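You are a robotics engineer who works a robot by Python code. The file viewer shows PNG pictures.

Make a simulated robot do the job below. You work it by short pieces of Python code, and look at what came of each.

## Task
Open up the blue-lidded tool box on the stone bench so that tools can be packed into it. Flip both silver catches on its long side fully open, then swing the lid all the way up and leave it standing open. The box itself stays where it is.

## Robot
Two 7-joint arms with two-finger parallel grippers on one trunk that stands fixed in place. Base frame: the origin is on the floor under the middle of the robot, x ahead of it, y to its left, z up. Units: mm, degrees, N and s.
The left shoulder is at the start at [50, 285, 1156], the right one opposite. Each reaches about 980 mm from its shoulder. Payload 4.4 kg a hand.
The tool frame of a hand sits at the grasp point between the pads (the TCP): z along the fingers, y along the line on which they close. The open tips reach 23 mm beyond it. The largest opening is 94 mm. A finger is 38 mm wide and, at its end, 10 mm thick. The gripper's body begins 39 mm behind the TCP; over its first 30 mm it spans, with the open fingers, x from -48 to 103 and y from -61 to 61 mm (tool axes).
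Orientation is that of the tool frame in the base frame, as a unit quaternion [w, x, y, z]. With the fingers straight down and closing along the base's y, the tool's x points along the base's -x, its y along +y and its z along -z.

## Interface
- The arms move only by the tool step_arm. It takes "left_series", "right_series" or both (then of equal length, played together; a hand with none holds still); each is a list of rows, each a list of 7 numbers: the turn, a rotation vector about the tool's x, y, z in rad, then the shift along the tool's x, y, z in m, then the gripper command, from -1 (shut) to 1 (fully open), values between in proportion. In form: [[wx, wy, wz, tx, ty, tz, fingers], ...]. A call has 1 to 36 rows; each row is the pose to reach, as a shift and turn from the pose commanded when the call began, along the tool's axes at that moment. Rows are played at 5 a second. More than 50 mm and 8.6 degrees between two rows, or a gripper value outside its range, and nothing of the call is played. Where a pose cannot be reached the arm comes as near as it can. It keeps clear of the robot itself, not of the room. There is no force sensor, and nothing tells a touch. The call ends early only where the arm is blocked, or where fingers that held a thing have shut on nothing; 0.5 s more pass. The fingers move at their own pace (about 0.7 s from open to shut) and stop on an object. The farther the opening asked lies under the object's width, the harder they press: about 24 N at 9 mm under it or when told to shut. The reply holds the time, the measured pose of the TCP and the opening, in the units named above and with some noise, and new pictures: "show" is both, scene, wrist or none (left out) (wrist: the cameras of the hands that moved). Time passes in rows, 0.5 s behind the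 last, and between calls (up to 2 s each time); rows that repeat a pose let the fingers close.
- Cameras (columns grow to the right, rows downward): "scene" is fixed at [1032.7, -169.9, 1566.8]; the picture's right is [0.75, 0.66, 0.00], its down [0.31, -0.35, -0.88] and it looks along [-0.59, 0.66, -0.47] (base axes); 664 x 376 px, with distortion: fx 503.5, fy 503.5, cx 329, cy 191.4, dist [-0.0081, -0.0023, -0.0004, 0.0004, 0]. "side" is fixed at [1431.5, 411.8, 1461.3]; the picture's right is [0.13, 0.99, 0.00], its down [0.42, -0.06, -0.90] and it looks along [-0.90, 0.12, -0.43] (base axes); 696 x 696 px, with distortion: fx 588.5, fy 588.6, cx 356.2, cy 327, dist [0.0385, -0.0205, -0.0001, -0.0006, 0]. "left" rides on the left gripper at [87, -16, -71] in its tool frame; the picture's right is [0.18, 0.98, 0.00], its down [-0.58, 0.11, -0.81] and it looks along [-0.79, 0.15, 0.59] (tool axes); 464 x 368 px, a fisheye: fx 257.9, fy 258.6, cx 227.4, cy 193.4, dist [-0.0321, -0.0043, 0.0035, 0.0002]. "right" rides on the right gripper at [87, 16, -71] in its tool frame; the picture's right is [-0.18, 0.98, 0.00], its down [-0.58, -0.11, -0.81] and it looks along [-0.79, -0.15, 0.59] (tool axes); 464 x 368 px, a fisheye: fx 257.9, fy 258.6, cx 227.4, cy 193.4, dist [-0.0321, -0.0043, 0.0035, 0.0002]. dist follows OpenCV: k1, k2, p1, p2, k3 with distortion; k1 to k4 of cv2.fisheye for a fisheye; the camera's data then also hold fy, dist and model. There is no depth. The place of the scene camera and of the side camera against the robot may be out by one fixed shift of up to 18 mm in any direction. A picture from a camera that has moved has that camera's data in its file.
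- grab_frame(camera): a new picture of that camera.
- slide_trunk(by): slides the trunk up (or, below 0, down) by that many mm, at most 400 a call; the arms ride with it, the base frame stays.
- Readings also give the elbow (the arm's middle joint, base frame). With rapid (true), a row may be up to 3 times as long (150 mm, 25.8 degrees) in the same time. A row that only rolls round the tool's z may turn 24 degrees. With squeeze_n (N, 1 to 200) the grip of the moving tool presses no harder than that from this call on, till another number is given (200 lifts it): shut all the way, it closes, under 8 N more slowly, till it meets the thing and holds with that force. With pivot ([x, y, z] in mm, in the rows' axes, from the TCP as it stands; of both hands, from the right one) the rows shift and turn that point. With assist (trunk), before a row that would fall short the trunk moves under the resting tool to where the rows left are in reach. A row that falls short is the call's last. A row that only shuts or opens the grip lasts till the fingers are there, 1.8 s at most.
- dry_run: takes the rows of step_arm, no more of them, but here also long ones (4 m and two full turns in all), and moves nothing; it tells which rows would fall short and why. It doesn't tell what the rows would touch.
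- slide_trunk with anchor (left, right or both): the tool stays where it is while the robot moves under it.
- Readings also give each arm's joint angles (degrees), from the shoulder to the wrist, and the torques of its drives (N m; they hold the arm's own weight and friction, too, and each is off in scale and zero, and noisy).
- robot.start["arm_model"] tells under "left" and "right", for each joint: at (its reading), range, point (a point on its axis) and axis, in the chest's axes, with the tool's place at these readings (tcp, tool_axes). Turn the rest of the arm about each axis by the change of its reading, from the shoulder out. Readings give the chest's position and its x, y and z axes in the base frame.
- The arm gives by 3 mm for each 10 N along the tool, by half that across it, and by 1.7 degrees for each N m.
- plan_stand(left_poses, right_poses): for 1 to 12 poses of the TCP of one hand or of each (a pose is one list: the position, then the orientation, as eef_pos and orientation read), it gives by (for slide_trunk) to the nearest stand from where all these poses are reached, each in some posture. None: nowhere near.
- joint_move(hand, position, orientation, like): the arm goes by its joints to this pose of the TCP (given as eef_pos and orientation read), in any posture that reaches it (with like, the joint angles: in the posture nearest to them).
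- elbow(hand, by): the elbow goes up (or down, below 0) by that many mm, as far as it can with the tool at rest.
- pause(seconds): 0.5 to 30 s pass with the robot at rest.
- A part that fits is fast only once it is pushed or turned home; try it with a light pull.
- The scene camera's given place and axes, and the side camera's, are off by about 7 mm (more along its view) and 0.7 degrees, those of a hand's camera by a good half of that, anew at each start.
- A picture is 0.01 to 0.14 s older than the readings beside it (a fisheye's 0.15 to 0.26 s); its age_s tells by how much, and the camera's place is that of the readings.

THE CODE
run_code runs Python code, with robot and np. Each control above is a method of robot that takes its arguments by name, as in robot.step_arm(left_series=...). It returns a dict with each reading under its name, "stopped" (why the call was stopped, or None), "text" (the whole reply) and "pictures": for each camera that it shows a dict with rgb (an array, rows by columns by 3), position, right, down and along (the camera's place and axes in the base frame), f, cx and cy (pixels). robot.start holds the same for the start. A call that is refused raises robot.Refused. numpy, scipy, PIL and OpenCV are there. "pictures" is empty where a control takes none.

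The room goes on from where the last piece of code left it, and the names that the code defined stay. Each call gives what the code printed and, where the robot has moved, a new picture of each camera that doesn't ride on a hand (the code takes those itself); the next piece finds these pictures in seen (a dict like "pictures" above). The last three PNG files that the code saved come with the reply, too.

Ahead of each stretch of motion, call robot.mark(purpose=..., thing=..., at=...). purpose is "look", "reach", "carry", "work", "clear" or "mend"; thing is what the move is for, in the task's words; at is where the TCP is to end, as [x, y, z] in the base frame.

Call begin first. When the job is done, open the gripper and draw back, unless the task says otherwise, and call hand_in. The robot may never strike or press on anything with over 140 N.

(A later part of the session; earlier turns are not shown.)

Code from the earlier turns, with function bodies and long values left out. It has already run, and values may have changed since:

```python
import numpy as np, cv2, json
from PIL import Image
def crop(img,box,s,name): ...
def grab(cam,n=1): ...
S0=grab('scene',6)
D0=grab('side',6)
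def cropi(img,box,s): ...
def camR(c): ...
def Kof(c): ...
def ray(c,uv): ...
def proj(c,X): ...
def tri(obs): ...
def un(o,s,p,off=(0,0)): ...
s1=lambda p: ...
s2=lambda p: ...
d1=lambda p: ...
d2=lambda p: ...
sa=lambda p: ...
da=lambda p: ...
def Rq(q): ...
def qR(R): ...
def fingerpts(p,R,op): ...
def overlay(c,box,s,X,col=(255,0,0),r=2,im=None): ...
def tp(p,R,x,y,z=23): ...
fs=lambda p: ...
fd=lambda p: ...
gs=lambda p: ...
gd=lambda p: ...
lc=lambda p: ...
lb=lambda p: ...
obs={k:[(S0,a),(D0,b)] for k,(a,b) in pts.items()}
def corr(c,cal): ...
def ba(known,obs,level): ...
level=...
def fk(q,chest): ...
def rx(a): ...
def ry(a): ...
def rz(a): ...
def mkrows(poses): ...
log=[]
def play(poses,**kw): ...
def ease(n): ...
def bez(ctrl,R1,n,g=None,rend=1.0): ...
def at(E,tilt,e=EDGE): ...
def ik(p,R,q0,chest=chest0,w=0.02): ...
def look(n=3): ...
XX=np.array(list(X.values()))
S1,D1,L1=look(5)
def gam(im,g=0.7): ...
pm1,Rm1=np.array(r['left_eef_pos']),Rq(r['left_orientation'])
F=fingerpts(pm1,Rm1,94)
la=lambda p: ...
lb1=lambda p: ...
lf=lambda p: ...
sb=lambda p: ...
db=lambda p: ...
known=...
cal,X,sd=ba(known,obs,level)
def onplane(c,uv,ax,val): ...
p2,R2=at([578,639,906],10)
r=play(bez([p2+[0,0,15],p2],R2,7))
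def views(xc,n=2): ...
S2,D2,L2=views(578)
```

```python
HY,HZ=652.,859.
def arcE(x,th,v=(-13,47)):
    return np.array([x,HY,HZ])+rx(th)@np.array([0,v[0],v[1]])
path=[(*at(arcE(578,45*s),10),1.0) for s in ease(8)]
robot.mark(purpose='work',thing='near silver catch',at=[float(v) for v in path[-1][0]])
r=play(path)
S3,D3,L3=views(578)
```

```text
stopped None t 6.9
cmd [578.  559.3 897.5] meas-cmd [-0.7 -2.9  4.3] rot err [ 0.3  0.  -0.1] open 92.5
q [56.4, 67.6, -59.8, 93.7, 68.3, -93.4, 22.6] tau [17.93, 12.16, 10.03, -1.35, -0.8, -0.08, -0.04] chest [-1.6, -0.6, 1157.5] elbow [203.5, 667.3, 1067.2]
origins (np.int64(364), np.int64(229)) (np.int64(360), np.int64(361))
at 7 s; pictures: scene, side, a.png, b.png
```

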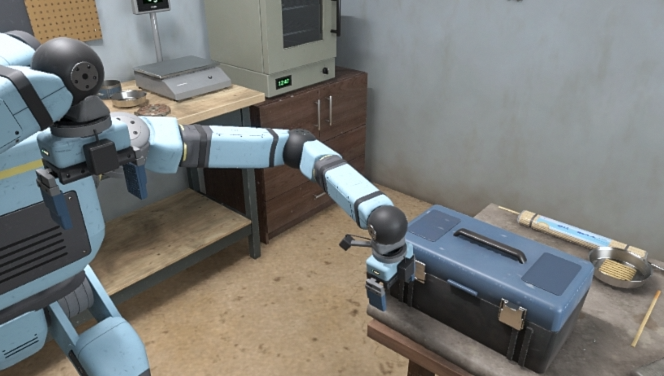

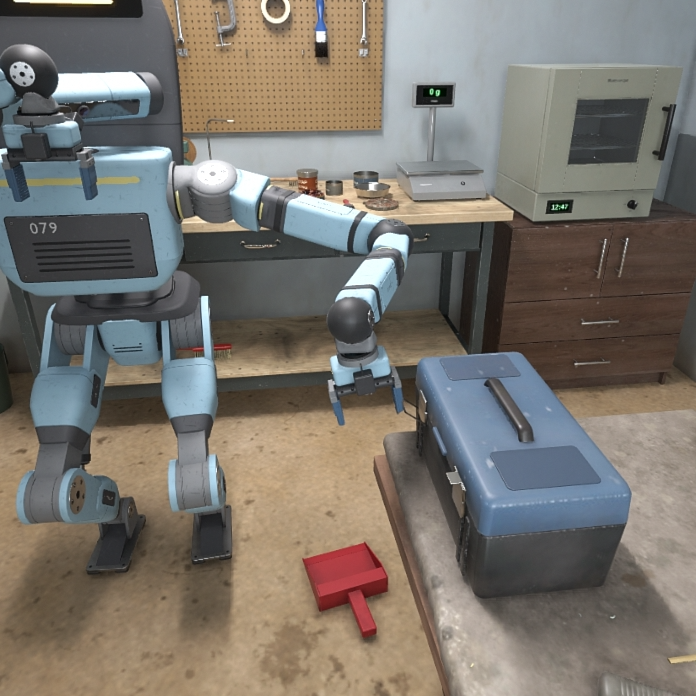

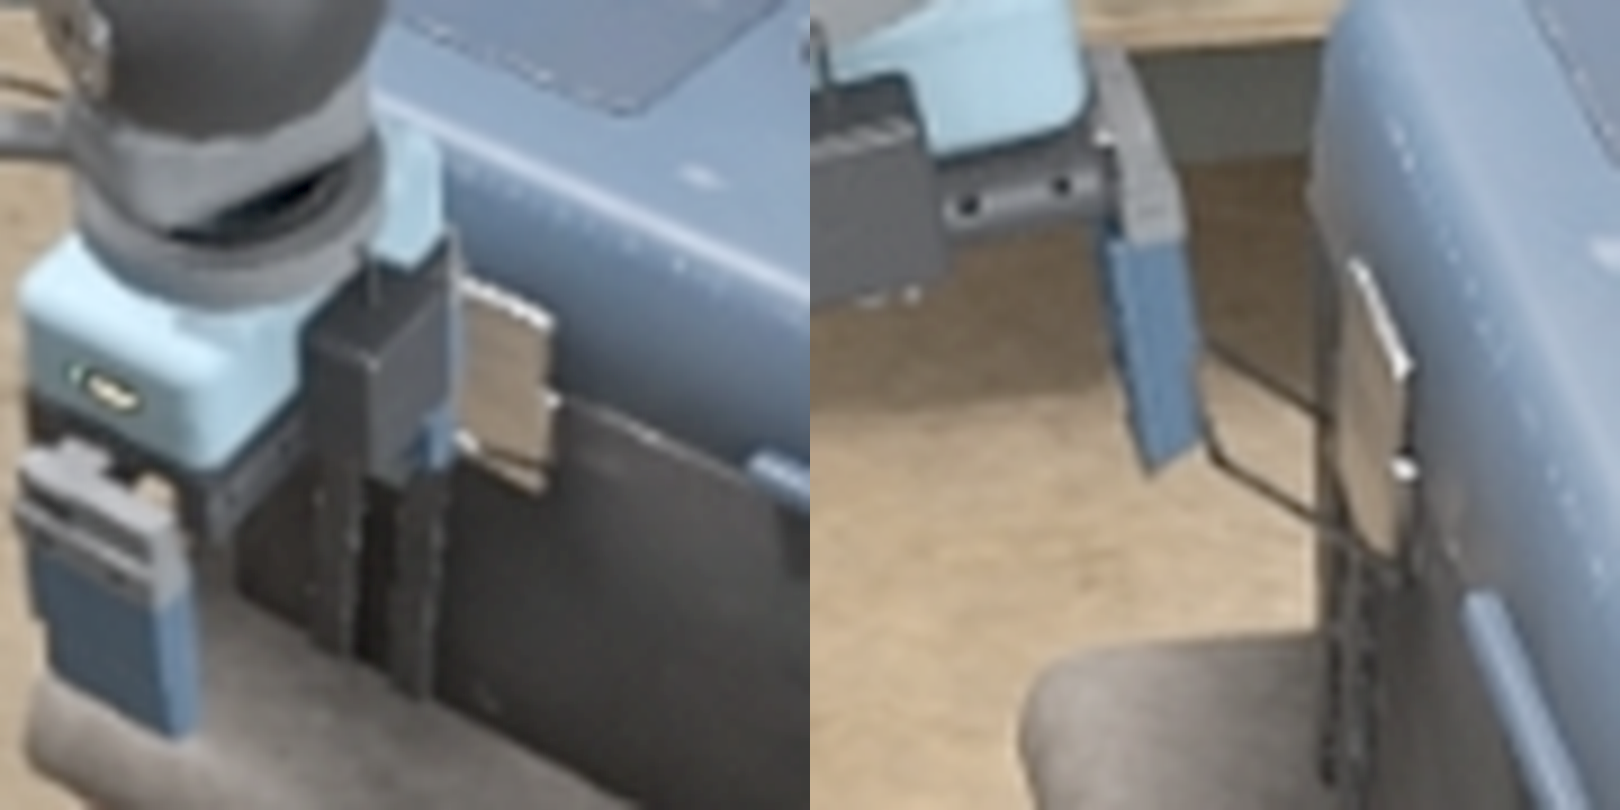

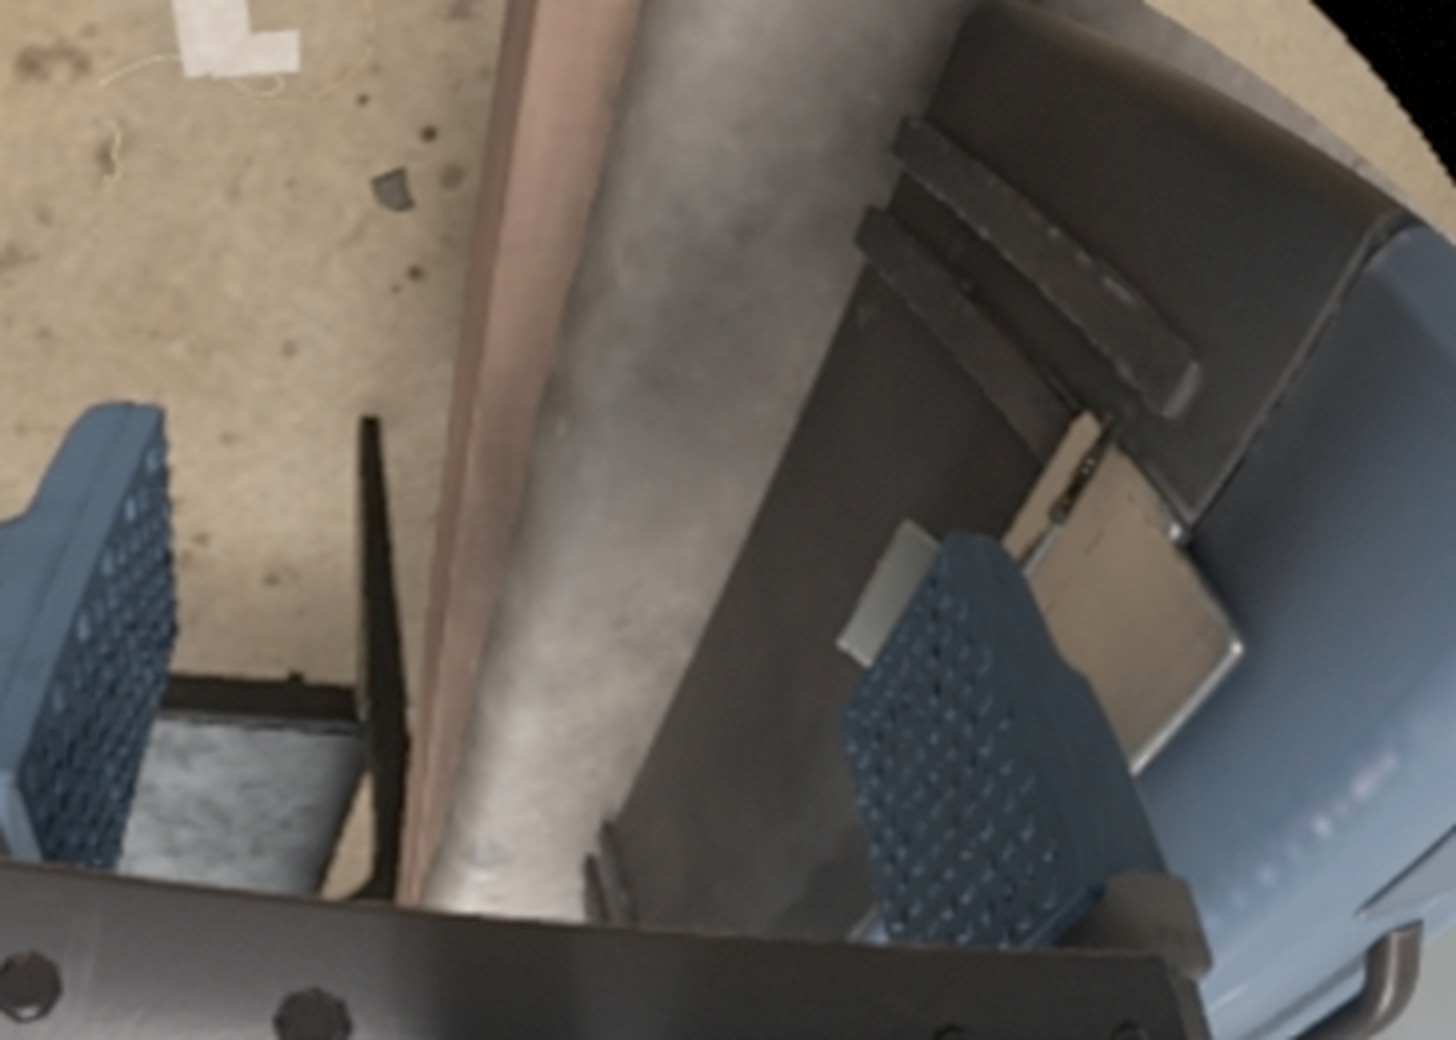

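```python
dv=lambda p:un((360,361),9,p,(810,0)); lv=lambda p:un((100,0),4,p); sv=lambda p:un((364,229),9,p)
print('wire +x corner',onplane(D3,dv((1215,458)),0,602.),onplane(S3,sv((460,440)),0,602.))
print('wire +x root',onplane(D3,dv((1390,562)),0,602.),onplane(S3,sv((545,470)),0,602.))
print('wire -x root',onplane(L3,lv((1112,422)),0,553.))
print('tab outer',onplane(L3,lv((908,520)),0,565.5),onplane(L3,lv((836,645)),0,589.8))
print('plate corner',onplane(L3,lv((1088,410)),0,555.4))
pm,Rm=np.array(r['left_eef_pos']),Rq(r['left_orientation'])
print(fingerpts(pm,Rm,92.5)[4:])
```

```text
wire +x corner [602.  617.2 890.3] [602.  607.2 898.4]
wire +x root [602.  652.9 862.8] [602.  650.7 863.7]
wire -x root [553.  655.9 859.1]
tab outer [565.5 609.1 876.6] [589.8 608.3 877.1]
plate corner [555.4 656.6 852.6]
[[596.4 606.  887.5]
 [596.4 615.8 889.3]
 [558.4 606.1 887.5]
 [558.4 615.9 889.3]]
at 7 s; pictures: none, as the robot has not moved
```

```python
path=[(*at([578,y,z],10),1.0) for y,z in [(605.5,889),(606.5,896),(612,898)]]
robot.mark(purpose='work',thing='near silver catch',at=[float(v) for v in path[-1][0]])
r=play(path)
S4,D4,L4=views(578)
```

```text
stopped None t 7.9
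cmd [578.  561.7 912.5] meas-cmd [-1.   1.7  0. ] rot err [-0.  0.  0.] open 93.7
q [57.1, 68.1, -59.1, 93.8, 69.2, -94.5, 21.9] tau [20.49, 8.09, 11.06, 1.97, -0.03, -0.25, -0.06] chest [-0.2, -0.6, 1156.1] elbow [200.6, 667.5, 1068.6]
origins (np.int64(364), np.int64(229)) (np.int64(360), np.int64(361))
at 8 s; pictures: scene, side, a.png, b.png
```

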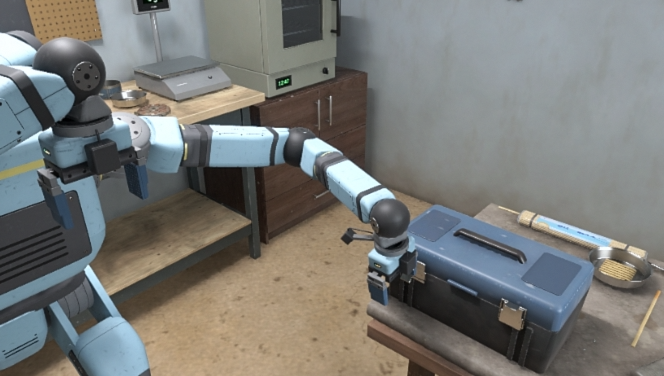

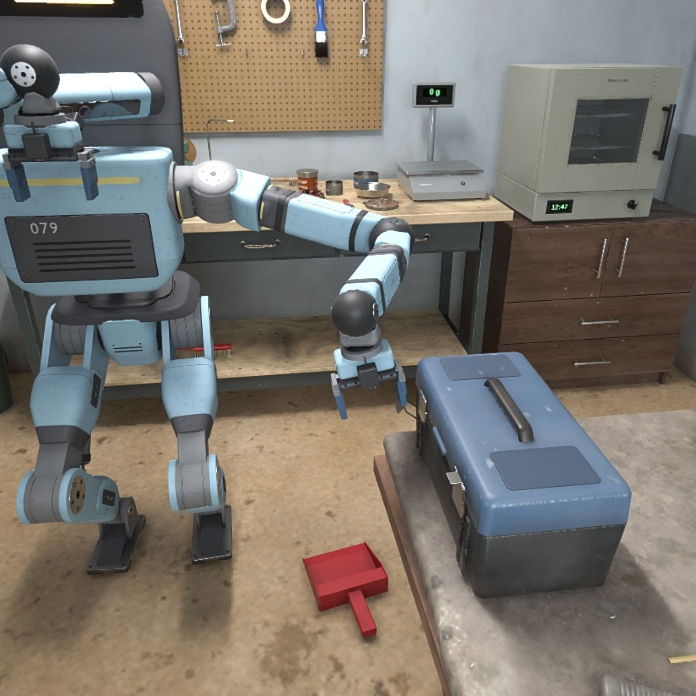

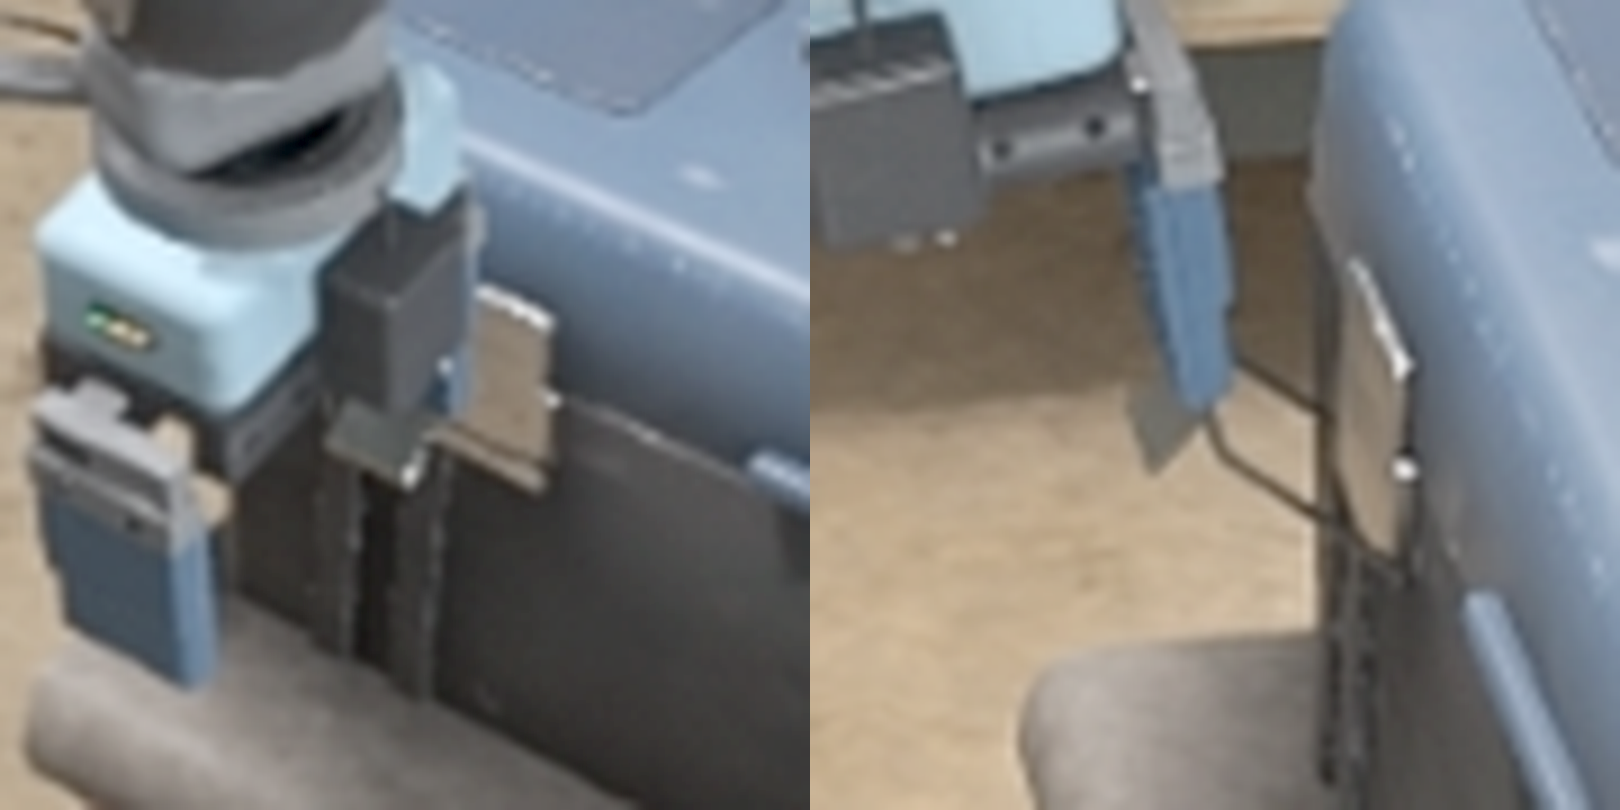

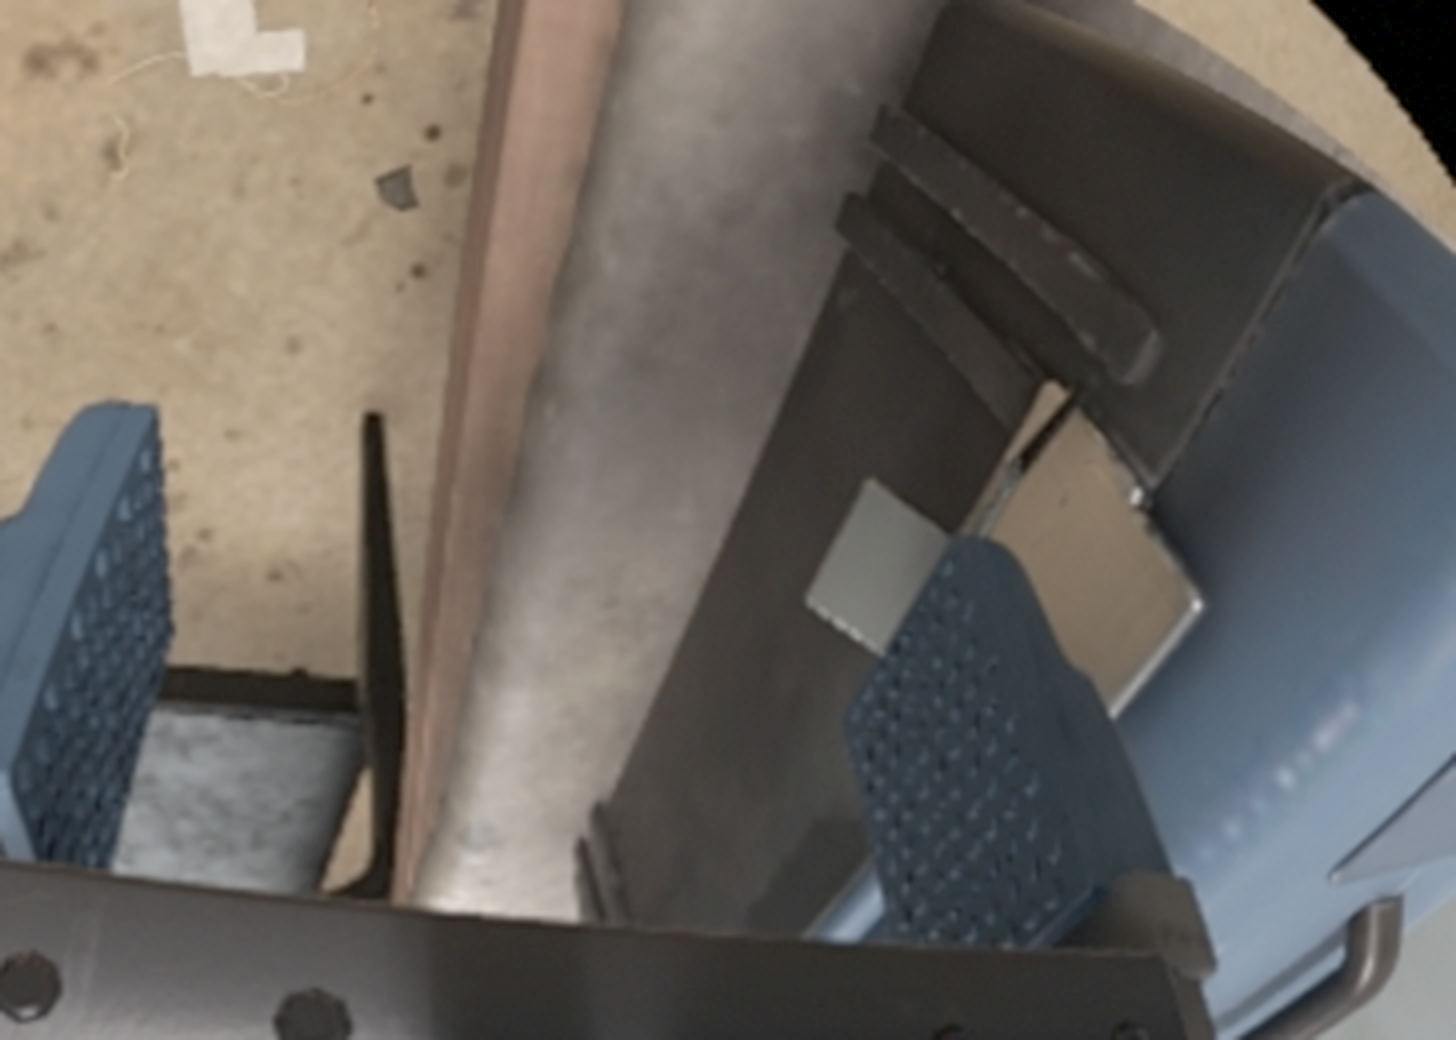

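```python
def tric(o): return tri([(corr(c,cal),uv) for c,uv in o])
print(tric([(L4,lv((872,478))),(D4,dv((1125,395))),(S4,sv((326,445)))]),tric([(L4,lv((804,600))),(D4,dv((1154,476))),(S4,sv((408,487)))]))
print('plate corner',onplane(L4,lv((1052,378)),0,555.4),onplane(L2,lv((870,300)),0,555.4))
def barE(x,th,H=(653.5,859.5),rr=50,off=(-4,2)):
    t=np.radians(th); return np.array([x,H[0]-rr*np.sin(t)+off[0],H[1]+rr*np.cos(t)+off[1]])
path=[(*at(barE(578,45+50*s),10),1.0) for s in ease(7)]
robot.mark(purpose='work',thing='near silver catch',at=[float(v) for v in path[-1][0]])
r=play(path)
S5,D5,L5=views(578)
```

```text
(array([564.3, 608.5, 880.4]), [array([-5.3, -2.1]), array([0.7, 0.3]), array([ 0.1, -1.3])]) (array([589.2, 608.9, 878.9]), [array([-4.1, -2.6]), array([ 0.4, -0.3]), array([ 0.5, -0.8])])
plate corner [555.4 660.1 855.2] [555.4 651.3 855.8]
stopped None t 9.5
cmd [578.  549.4 871.6] meas-cmd [ 0.7 -2.1 -0.4] rot err [-0.2 -0.1 -0.2] open 93.5
q [55.5, 66.7, -62.2, 93.4, 67.8, -90.4, 24.0] tau [19.85, 11.31, 11.13, 1.41, -0.41, -0.39, -0.02] chest [0.8, 0.4, 1155.4] elbow [205.8, 664.2, 1060.6]
origins (np.int64(364), np.int64(229)) (np.int64(360), np.int64(361))
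at 10 s; pictures: scene, side, a.png, b.png
```

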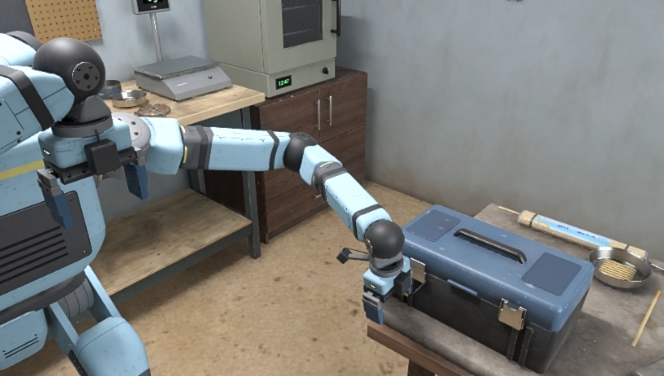

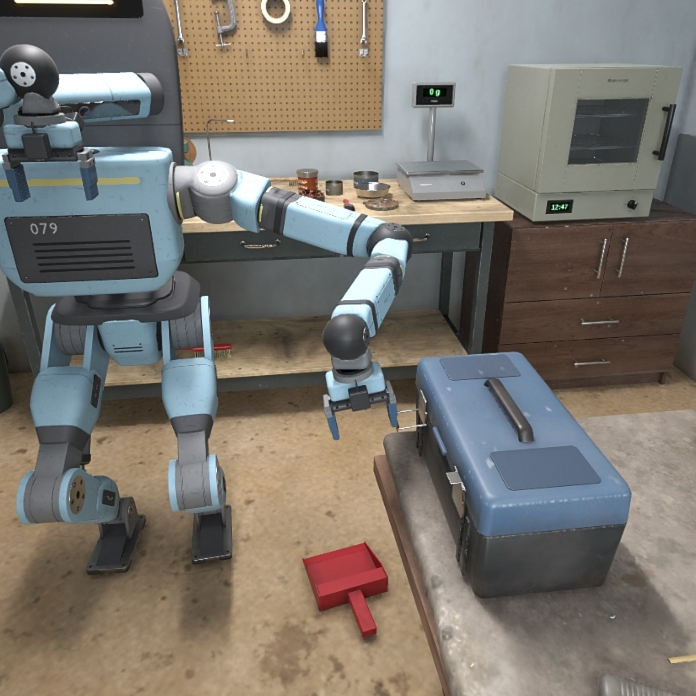

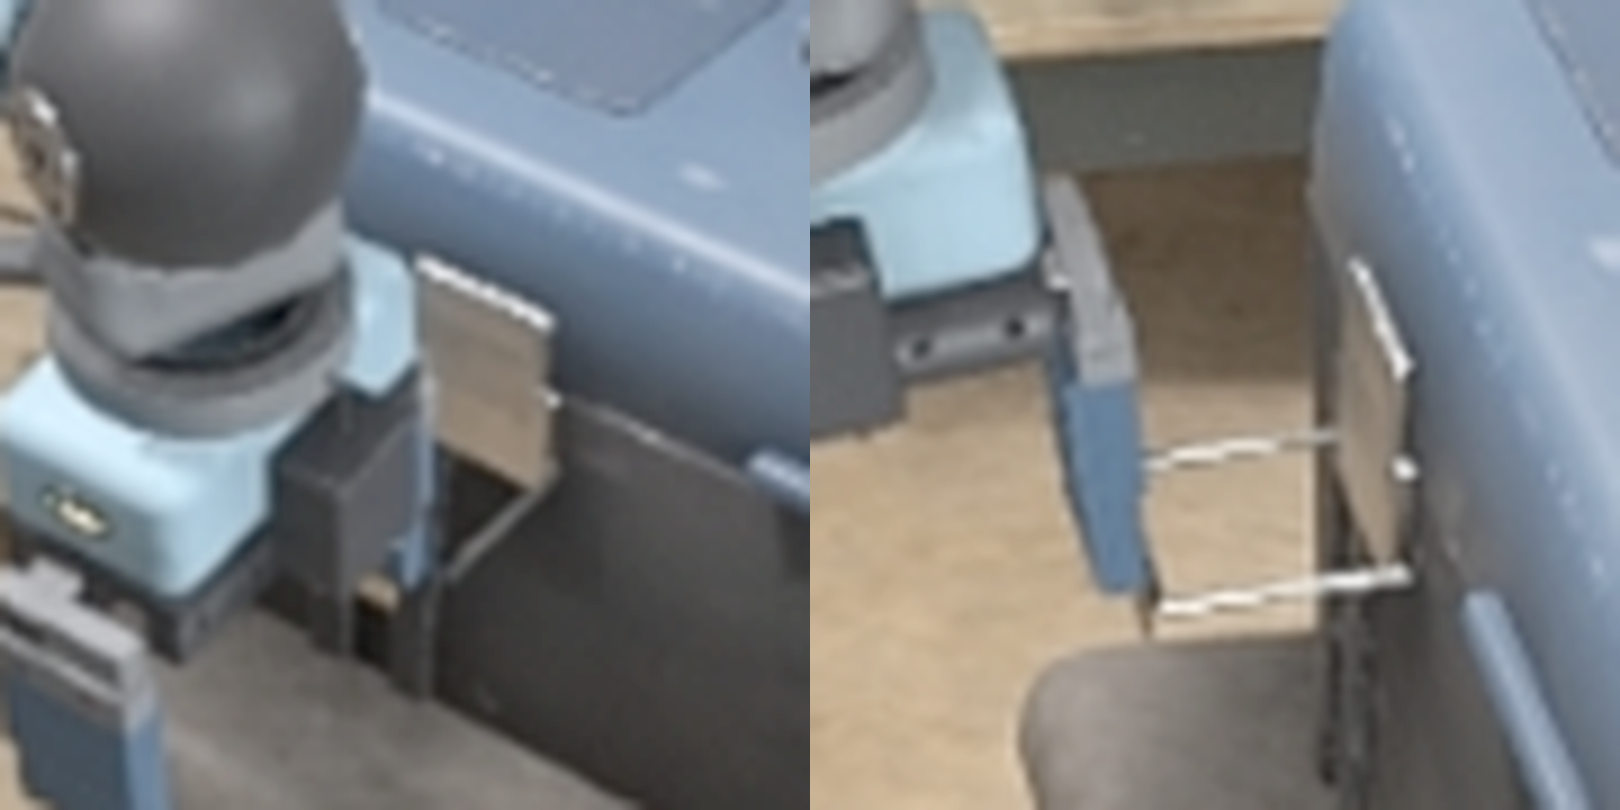

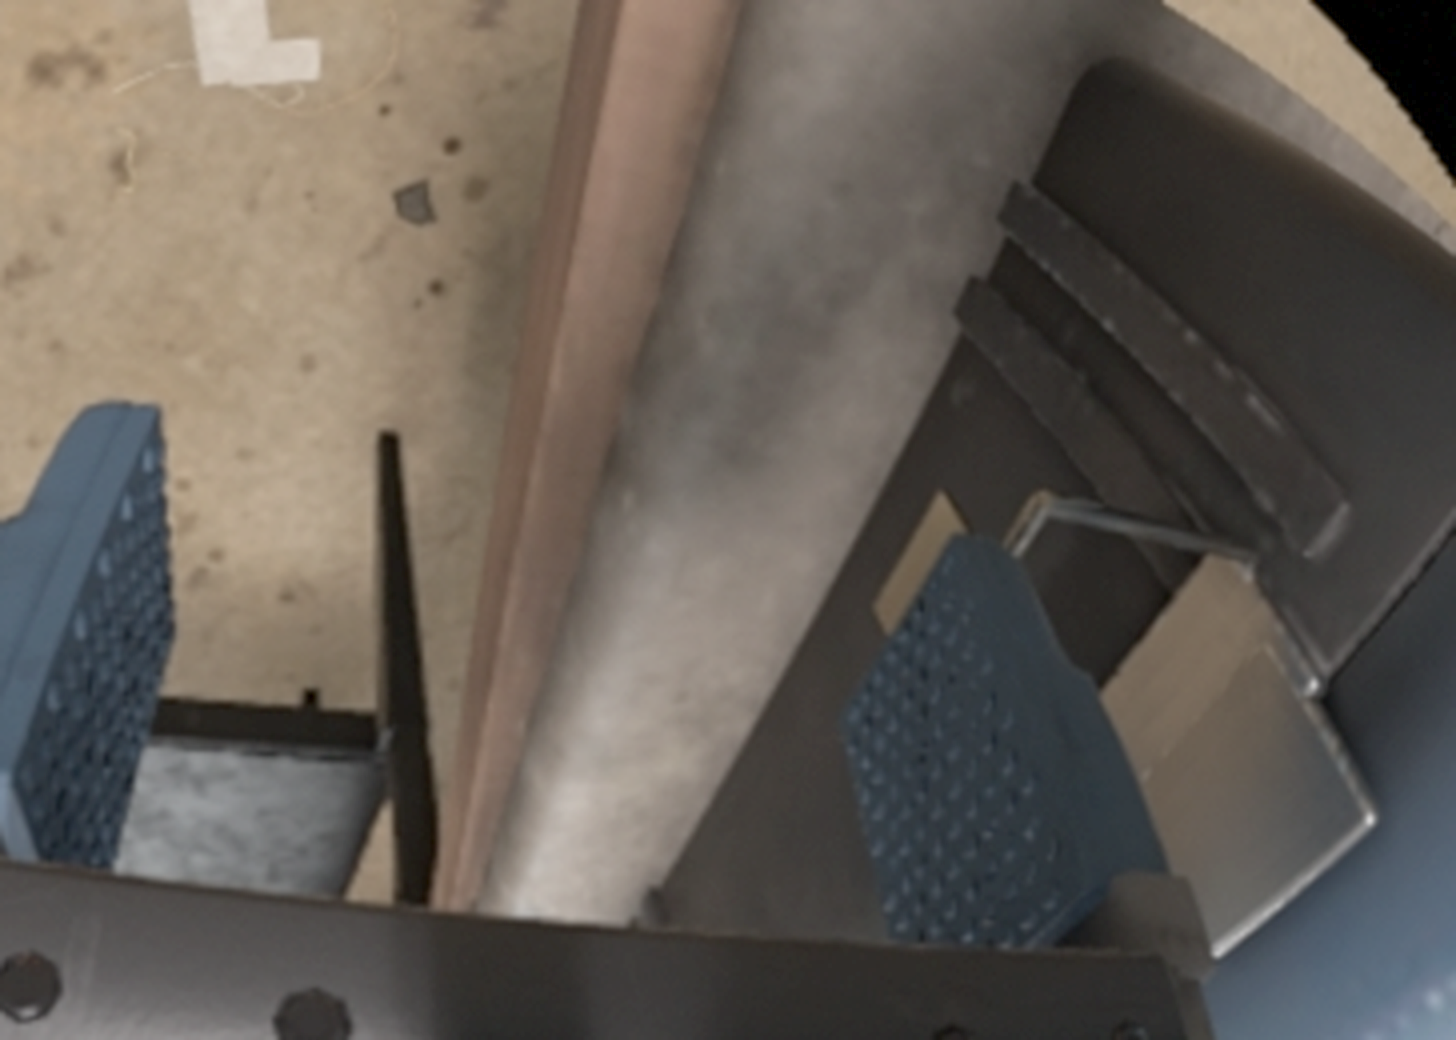

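```python
print('corner',tric([(D5,dv((1158,612))),(S5,sv((450,580)))]),onplane(D5,dv((1158,612)),0,602.))
print('root',onplane(D5,dv((1408,574)),0,602.))
print('finger',onplane(D5,dv((1098,594)),0,597.),onplane(D5,dv((1142,588)),0,597.))
pm,Rm=np.array(r['left_eef_pos']),Rq(r['left_orientation'])
print(fingerpts(pm,Rm,93.5)[4:])
print('plate corner',onplane(L5,lv((1210,552)),0,555.4),'wire corner',onplane(L5,lv((1048,502)),0,553),'root',onplane(L5,lv((1255,556)),0,553))
for L,(c,rr) in zip((L2,L3,L4,L5),log[1:]):
    print(L['position'],np.array(rr['left_eef_pos'])+Rq(rr['left_orientation'])@np.array([87,-16,-71.]),L['age_s'])
F=fingerpts(pm,Rm,93.5)
Image.fromarray(gam(np.hstack([overlay(corr(D5,cal),(360,361,450,451),9,np.vstack([F,XX])),overlay(corr(D0,cal),(360,361,450,451),9,XX)]))).save('a.png')
Image.fromarray(gam(overlay(corr(L5,cal),(100,0,464,260),4,np.vstack([F,np.array(list(X.values()))])))).save('b.png')
```

```text
corner (array([603.2, 606.8, 856.5]), [array([ 0.1, -0.1]), array([-0. ,  0.1])]) [602.  607.1 855.5]
root [602.  656.7 859.6]
finger [597.  596.1 857.3] [597.  604.8 857.9]
[[597.9 597.2 856.5]
 [598.  607.  858.2]
 [559.9 597.3 856.4]
 [560.  607.2 858.1]]
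plate corner [555.4 646.1 859.4] wire corner [553.  609.1 858.3] root [553.  654.9 861.3]
[491.5 558.4 991.6] [491.3 559.6 992.3] 0.198
[491.2 528.  966.9] [490.3 528.1 968.8] 0.206
[490.2 533.1 981.2] [490.  535.3 979.7] 0.219
[492.8 519.  938.7] [491.5 519.9 938.3] 0.195
at 10 s; pictures: a.png, b.png
```

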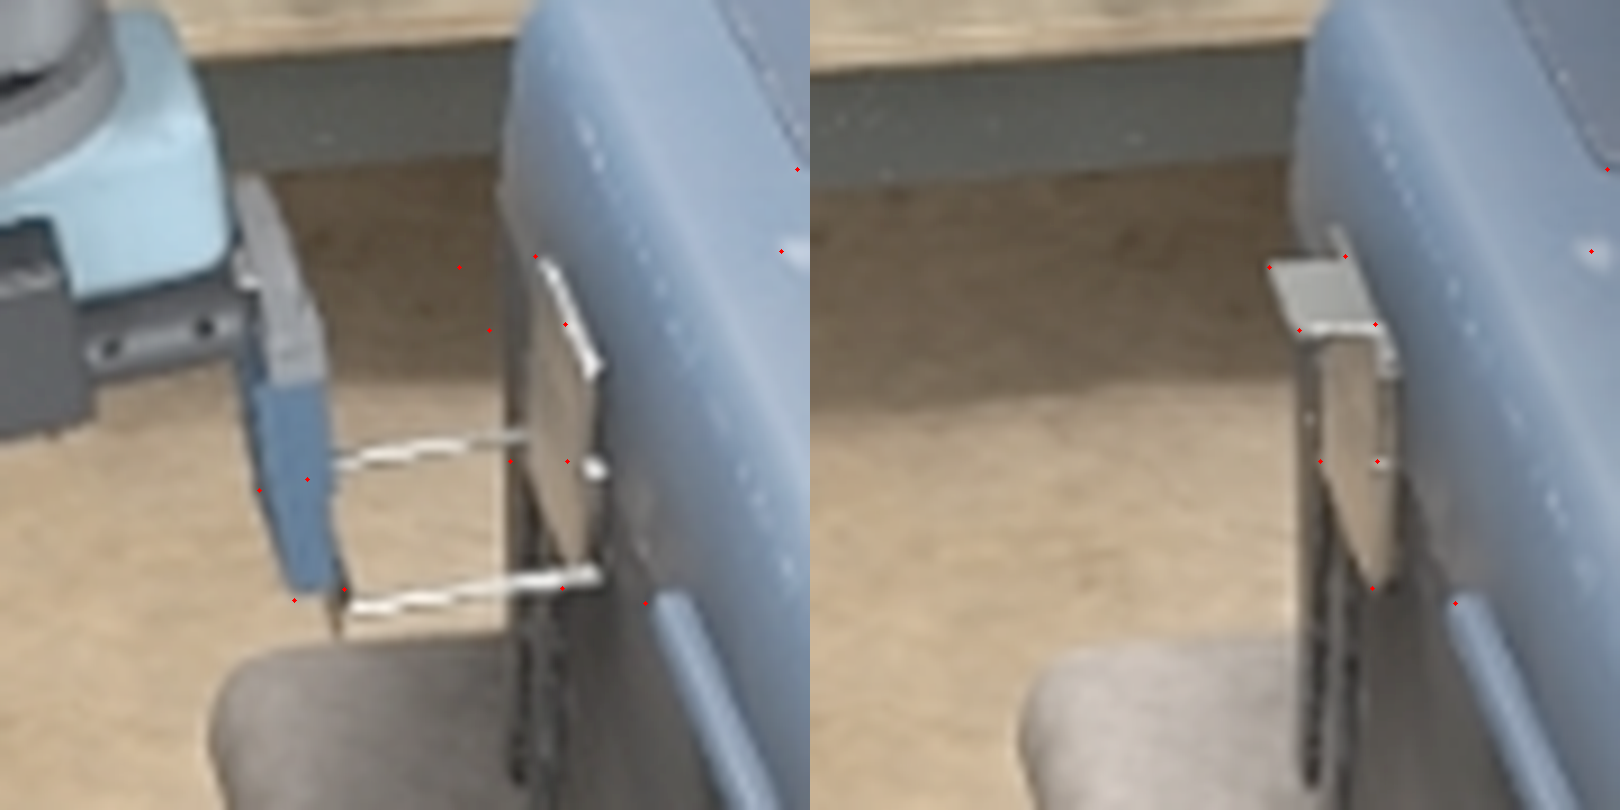

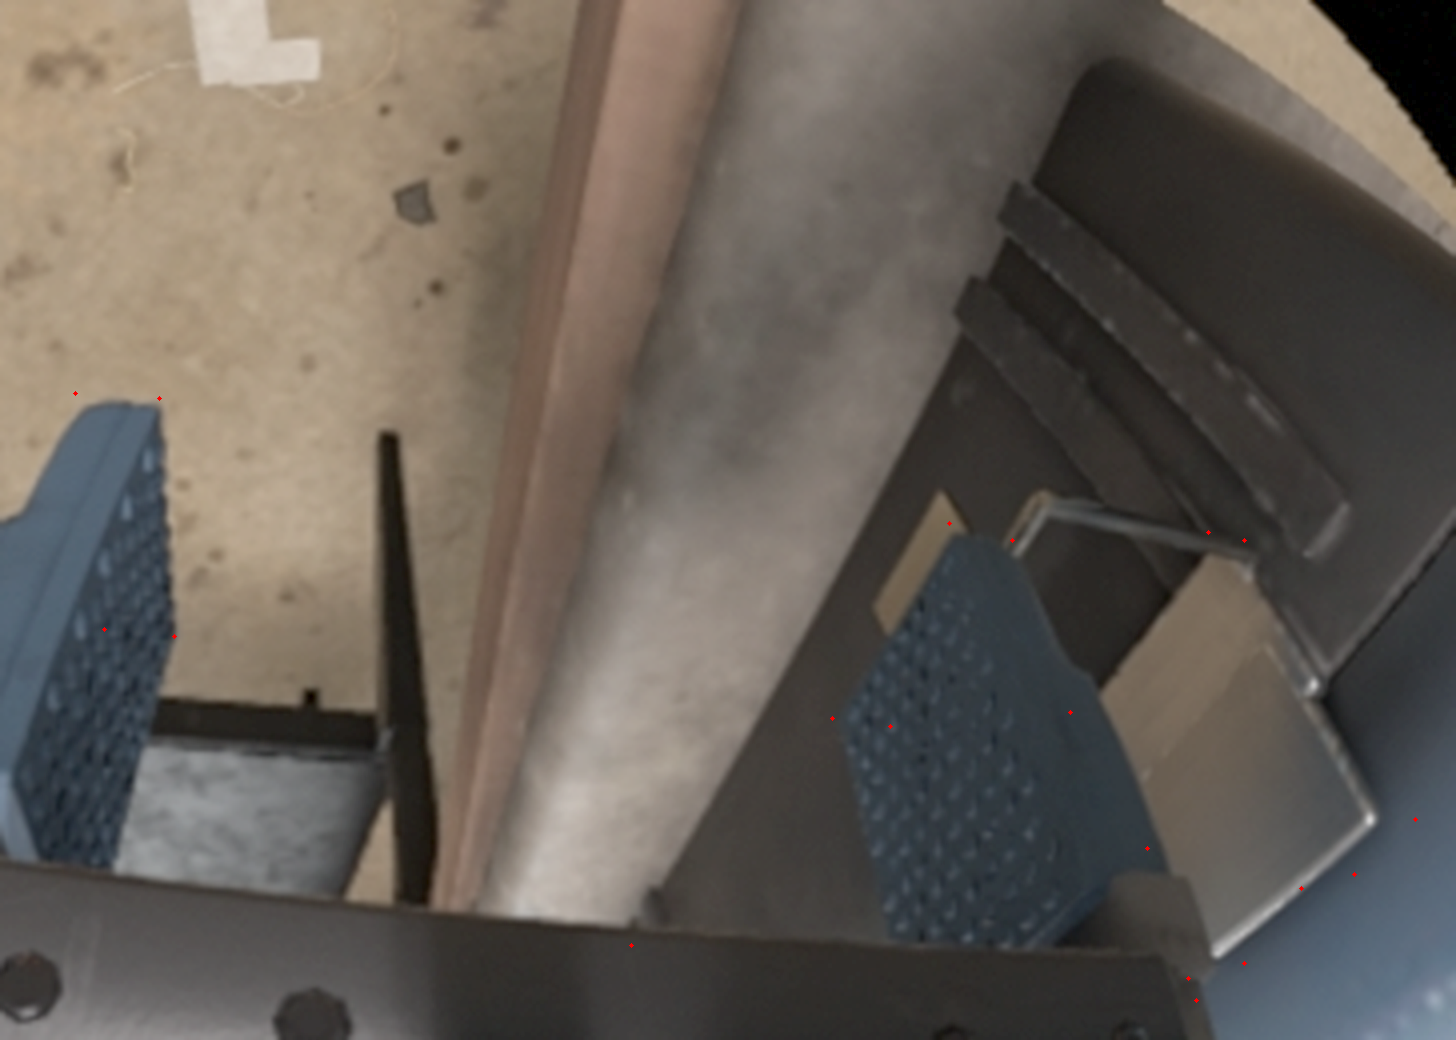

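```python
H1=(656.5,859.6)
path=[(*at(barE(578,95+16*s,H1,off=(-7+3*s,1.5)),10),1.0) for s in ease(3)]
robot.mark(purpose='work',thing='near silver catch',at=[float(v) for v in path[-1][0]])
r=play(path)
S6,D6,L6=views(578)
rr=robot.grab_frame(camera='left'); print({k:v for k,v in rr.items() if k.startswith('left')})
```

```text
stopped None t 10.5
cmd [578.  555.5 857.7] meas-cmd [-1.6  0.9  0.6] rot err [-0.1  0.   0. ] open 93.9
q [54.4, 66.9, -62.4, 92.5, 67.4, -88.8, 23.3] tau [20.86, 10.11, 11.1, 2.26, -0.1, -0.22, 0.04] chest [0.7, 0.5, 1155.5] elbow [200.7, 664.7, 1056.9]
origins (np.int64(364), np.int64(229)) (np.int64(360), np.int64(361))
{}
at 11 s; pictures: scene, side, a.png, b.png
```

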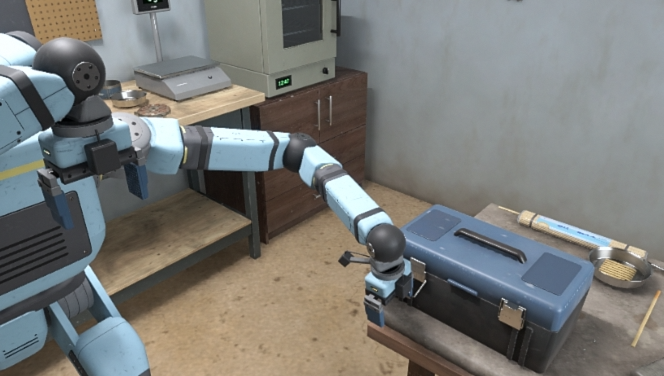

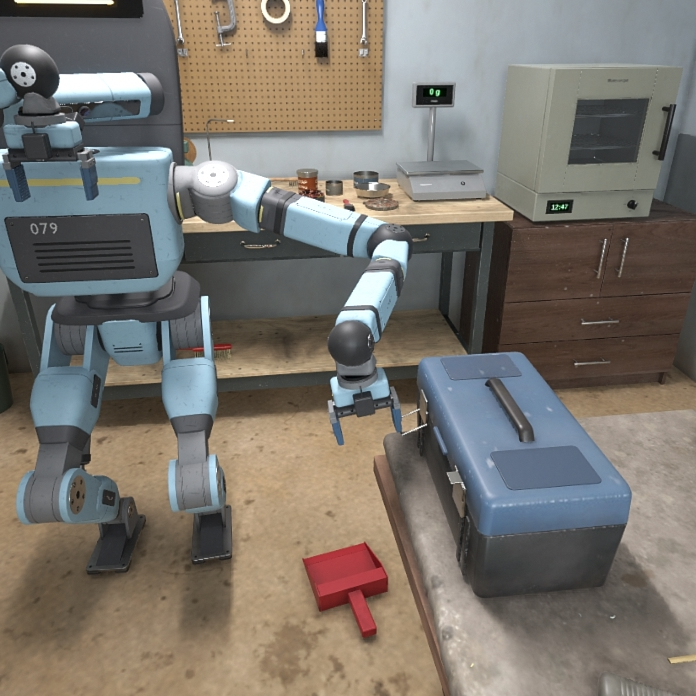

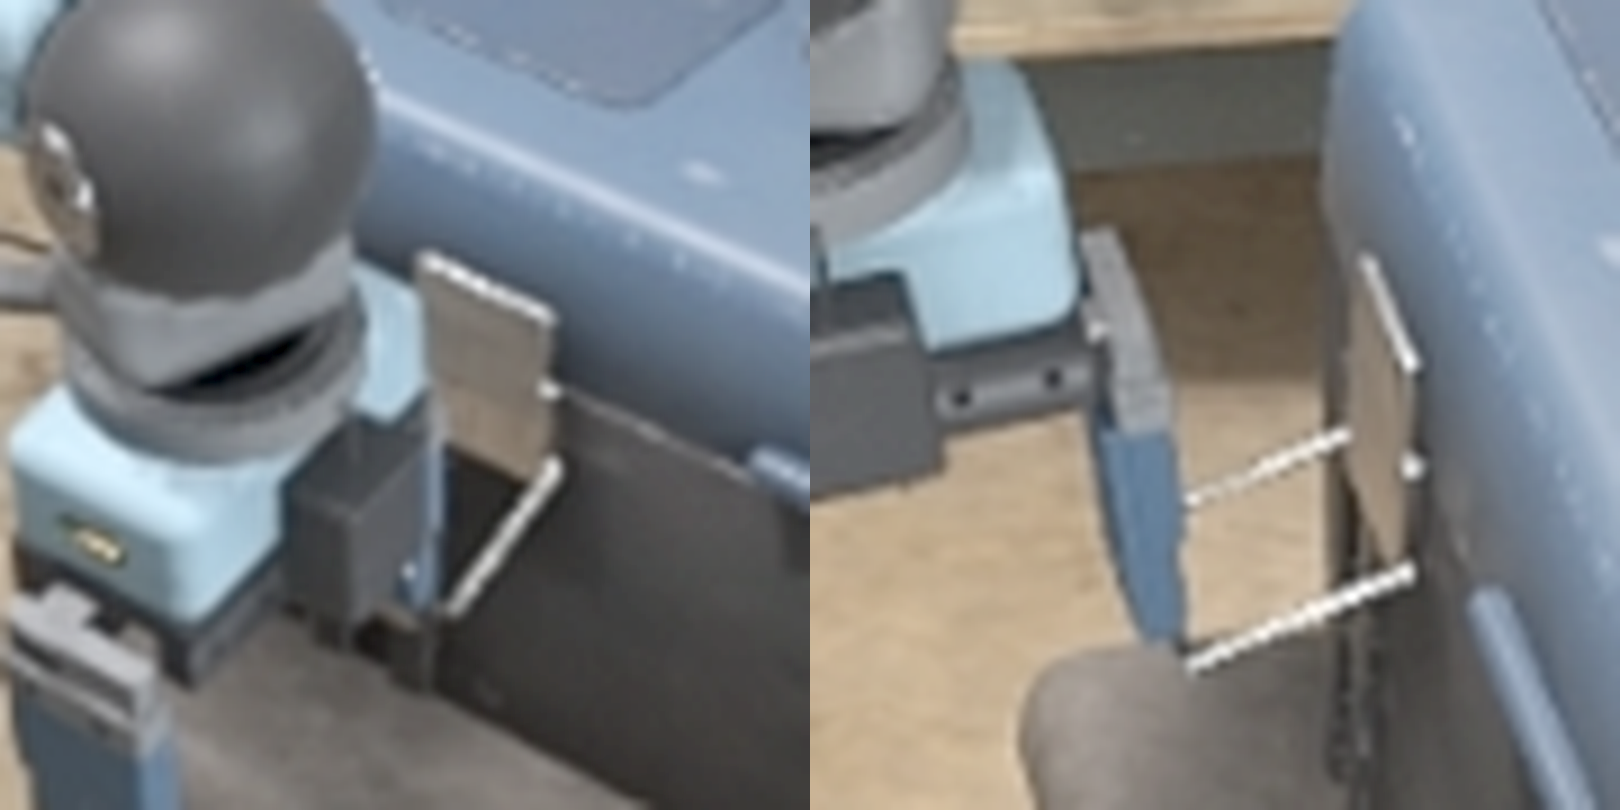

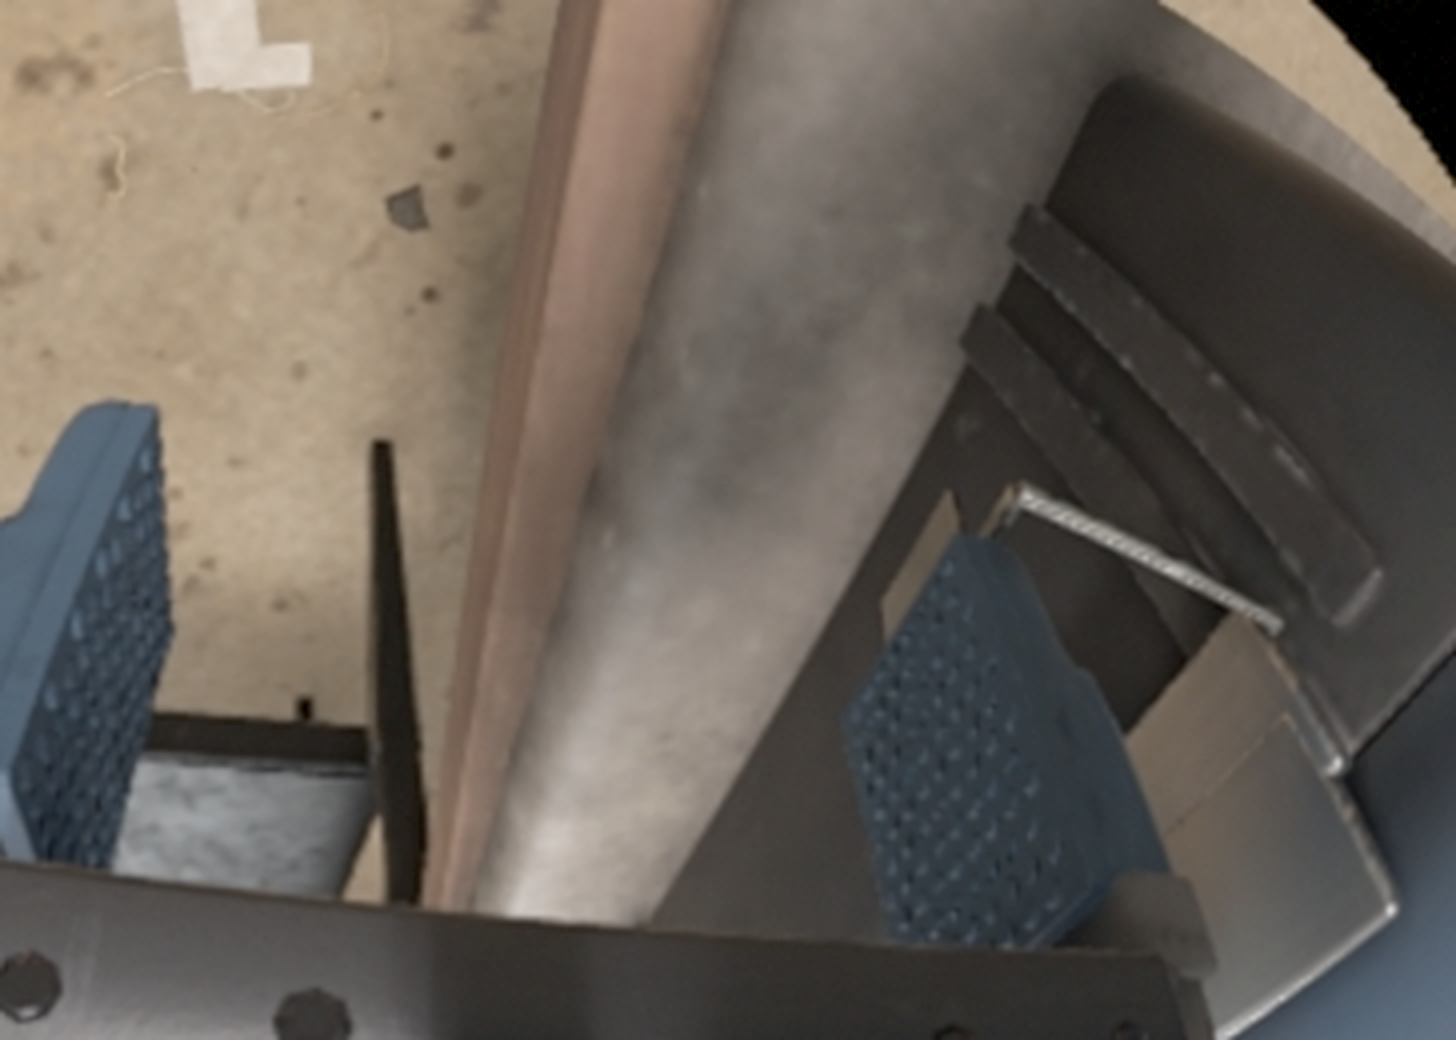

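```python
def loopang(D,a,b,x,f):
    A=onplane(D,f(a),0,x);B=onplane(D,f(b),0,x);d=A-B
    print('bar',A,'root',B,'len',np.linalg.norm(d).round(1),'angle',np.degrees(np.arctan2(-d[1],d[2])).round(1))
loopang(D6,(1187,669),(1415,570),602,dv)
path=[(*at(barE(578,111+14*s,H1,off=(-4-0.5*s,1.5)),10),1.0) for s in ease(3)]
robot.mark(purpose='work',thing='near silver catch',at=[float(v) for v in path[-1][0]])
r=play(path)
S7,D7,L7=views(578)
```

```text
bar [602.  613.3 841.4] root [602.  658.  860.4] len 48.6 angle 113.0
stopped None t 11.4
cmd [578.  560.8 846.9] meas-cmd [-0.9 -1.8  4.3] rot err [ 0.3 -0.2 -0. ] open 93.5
q [53.7, 66.7, -62.6, 91.6, 66.8, -87.9, 22.9] tau [19.42, 10.94, 9.1, 0.86, -0.36, -0.03, -0.07] chest [-1.4, -1.9, 1156.3] elbow [204.8, 665.5, 1055.1]
origins (np.int64(364), np.int64(229)) (np.int64(360), np.int64(361))
at 11 s; pictures: scene, side, a.png, b.png
```

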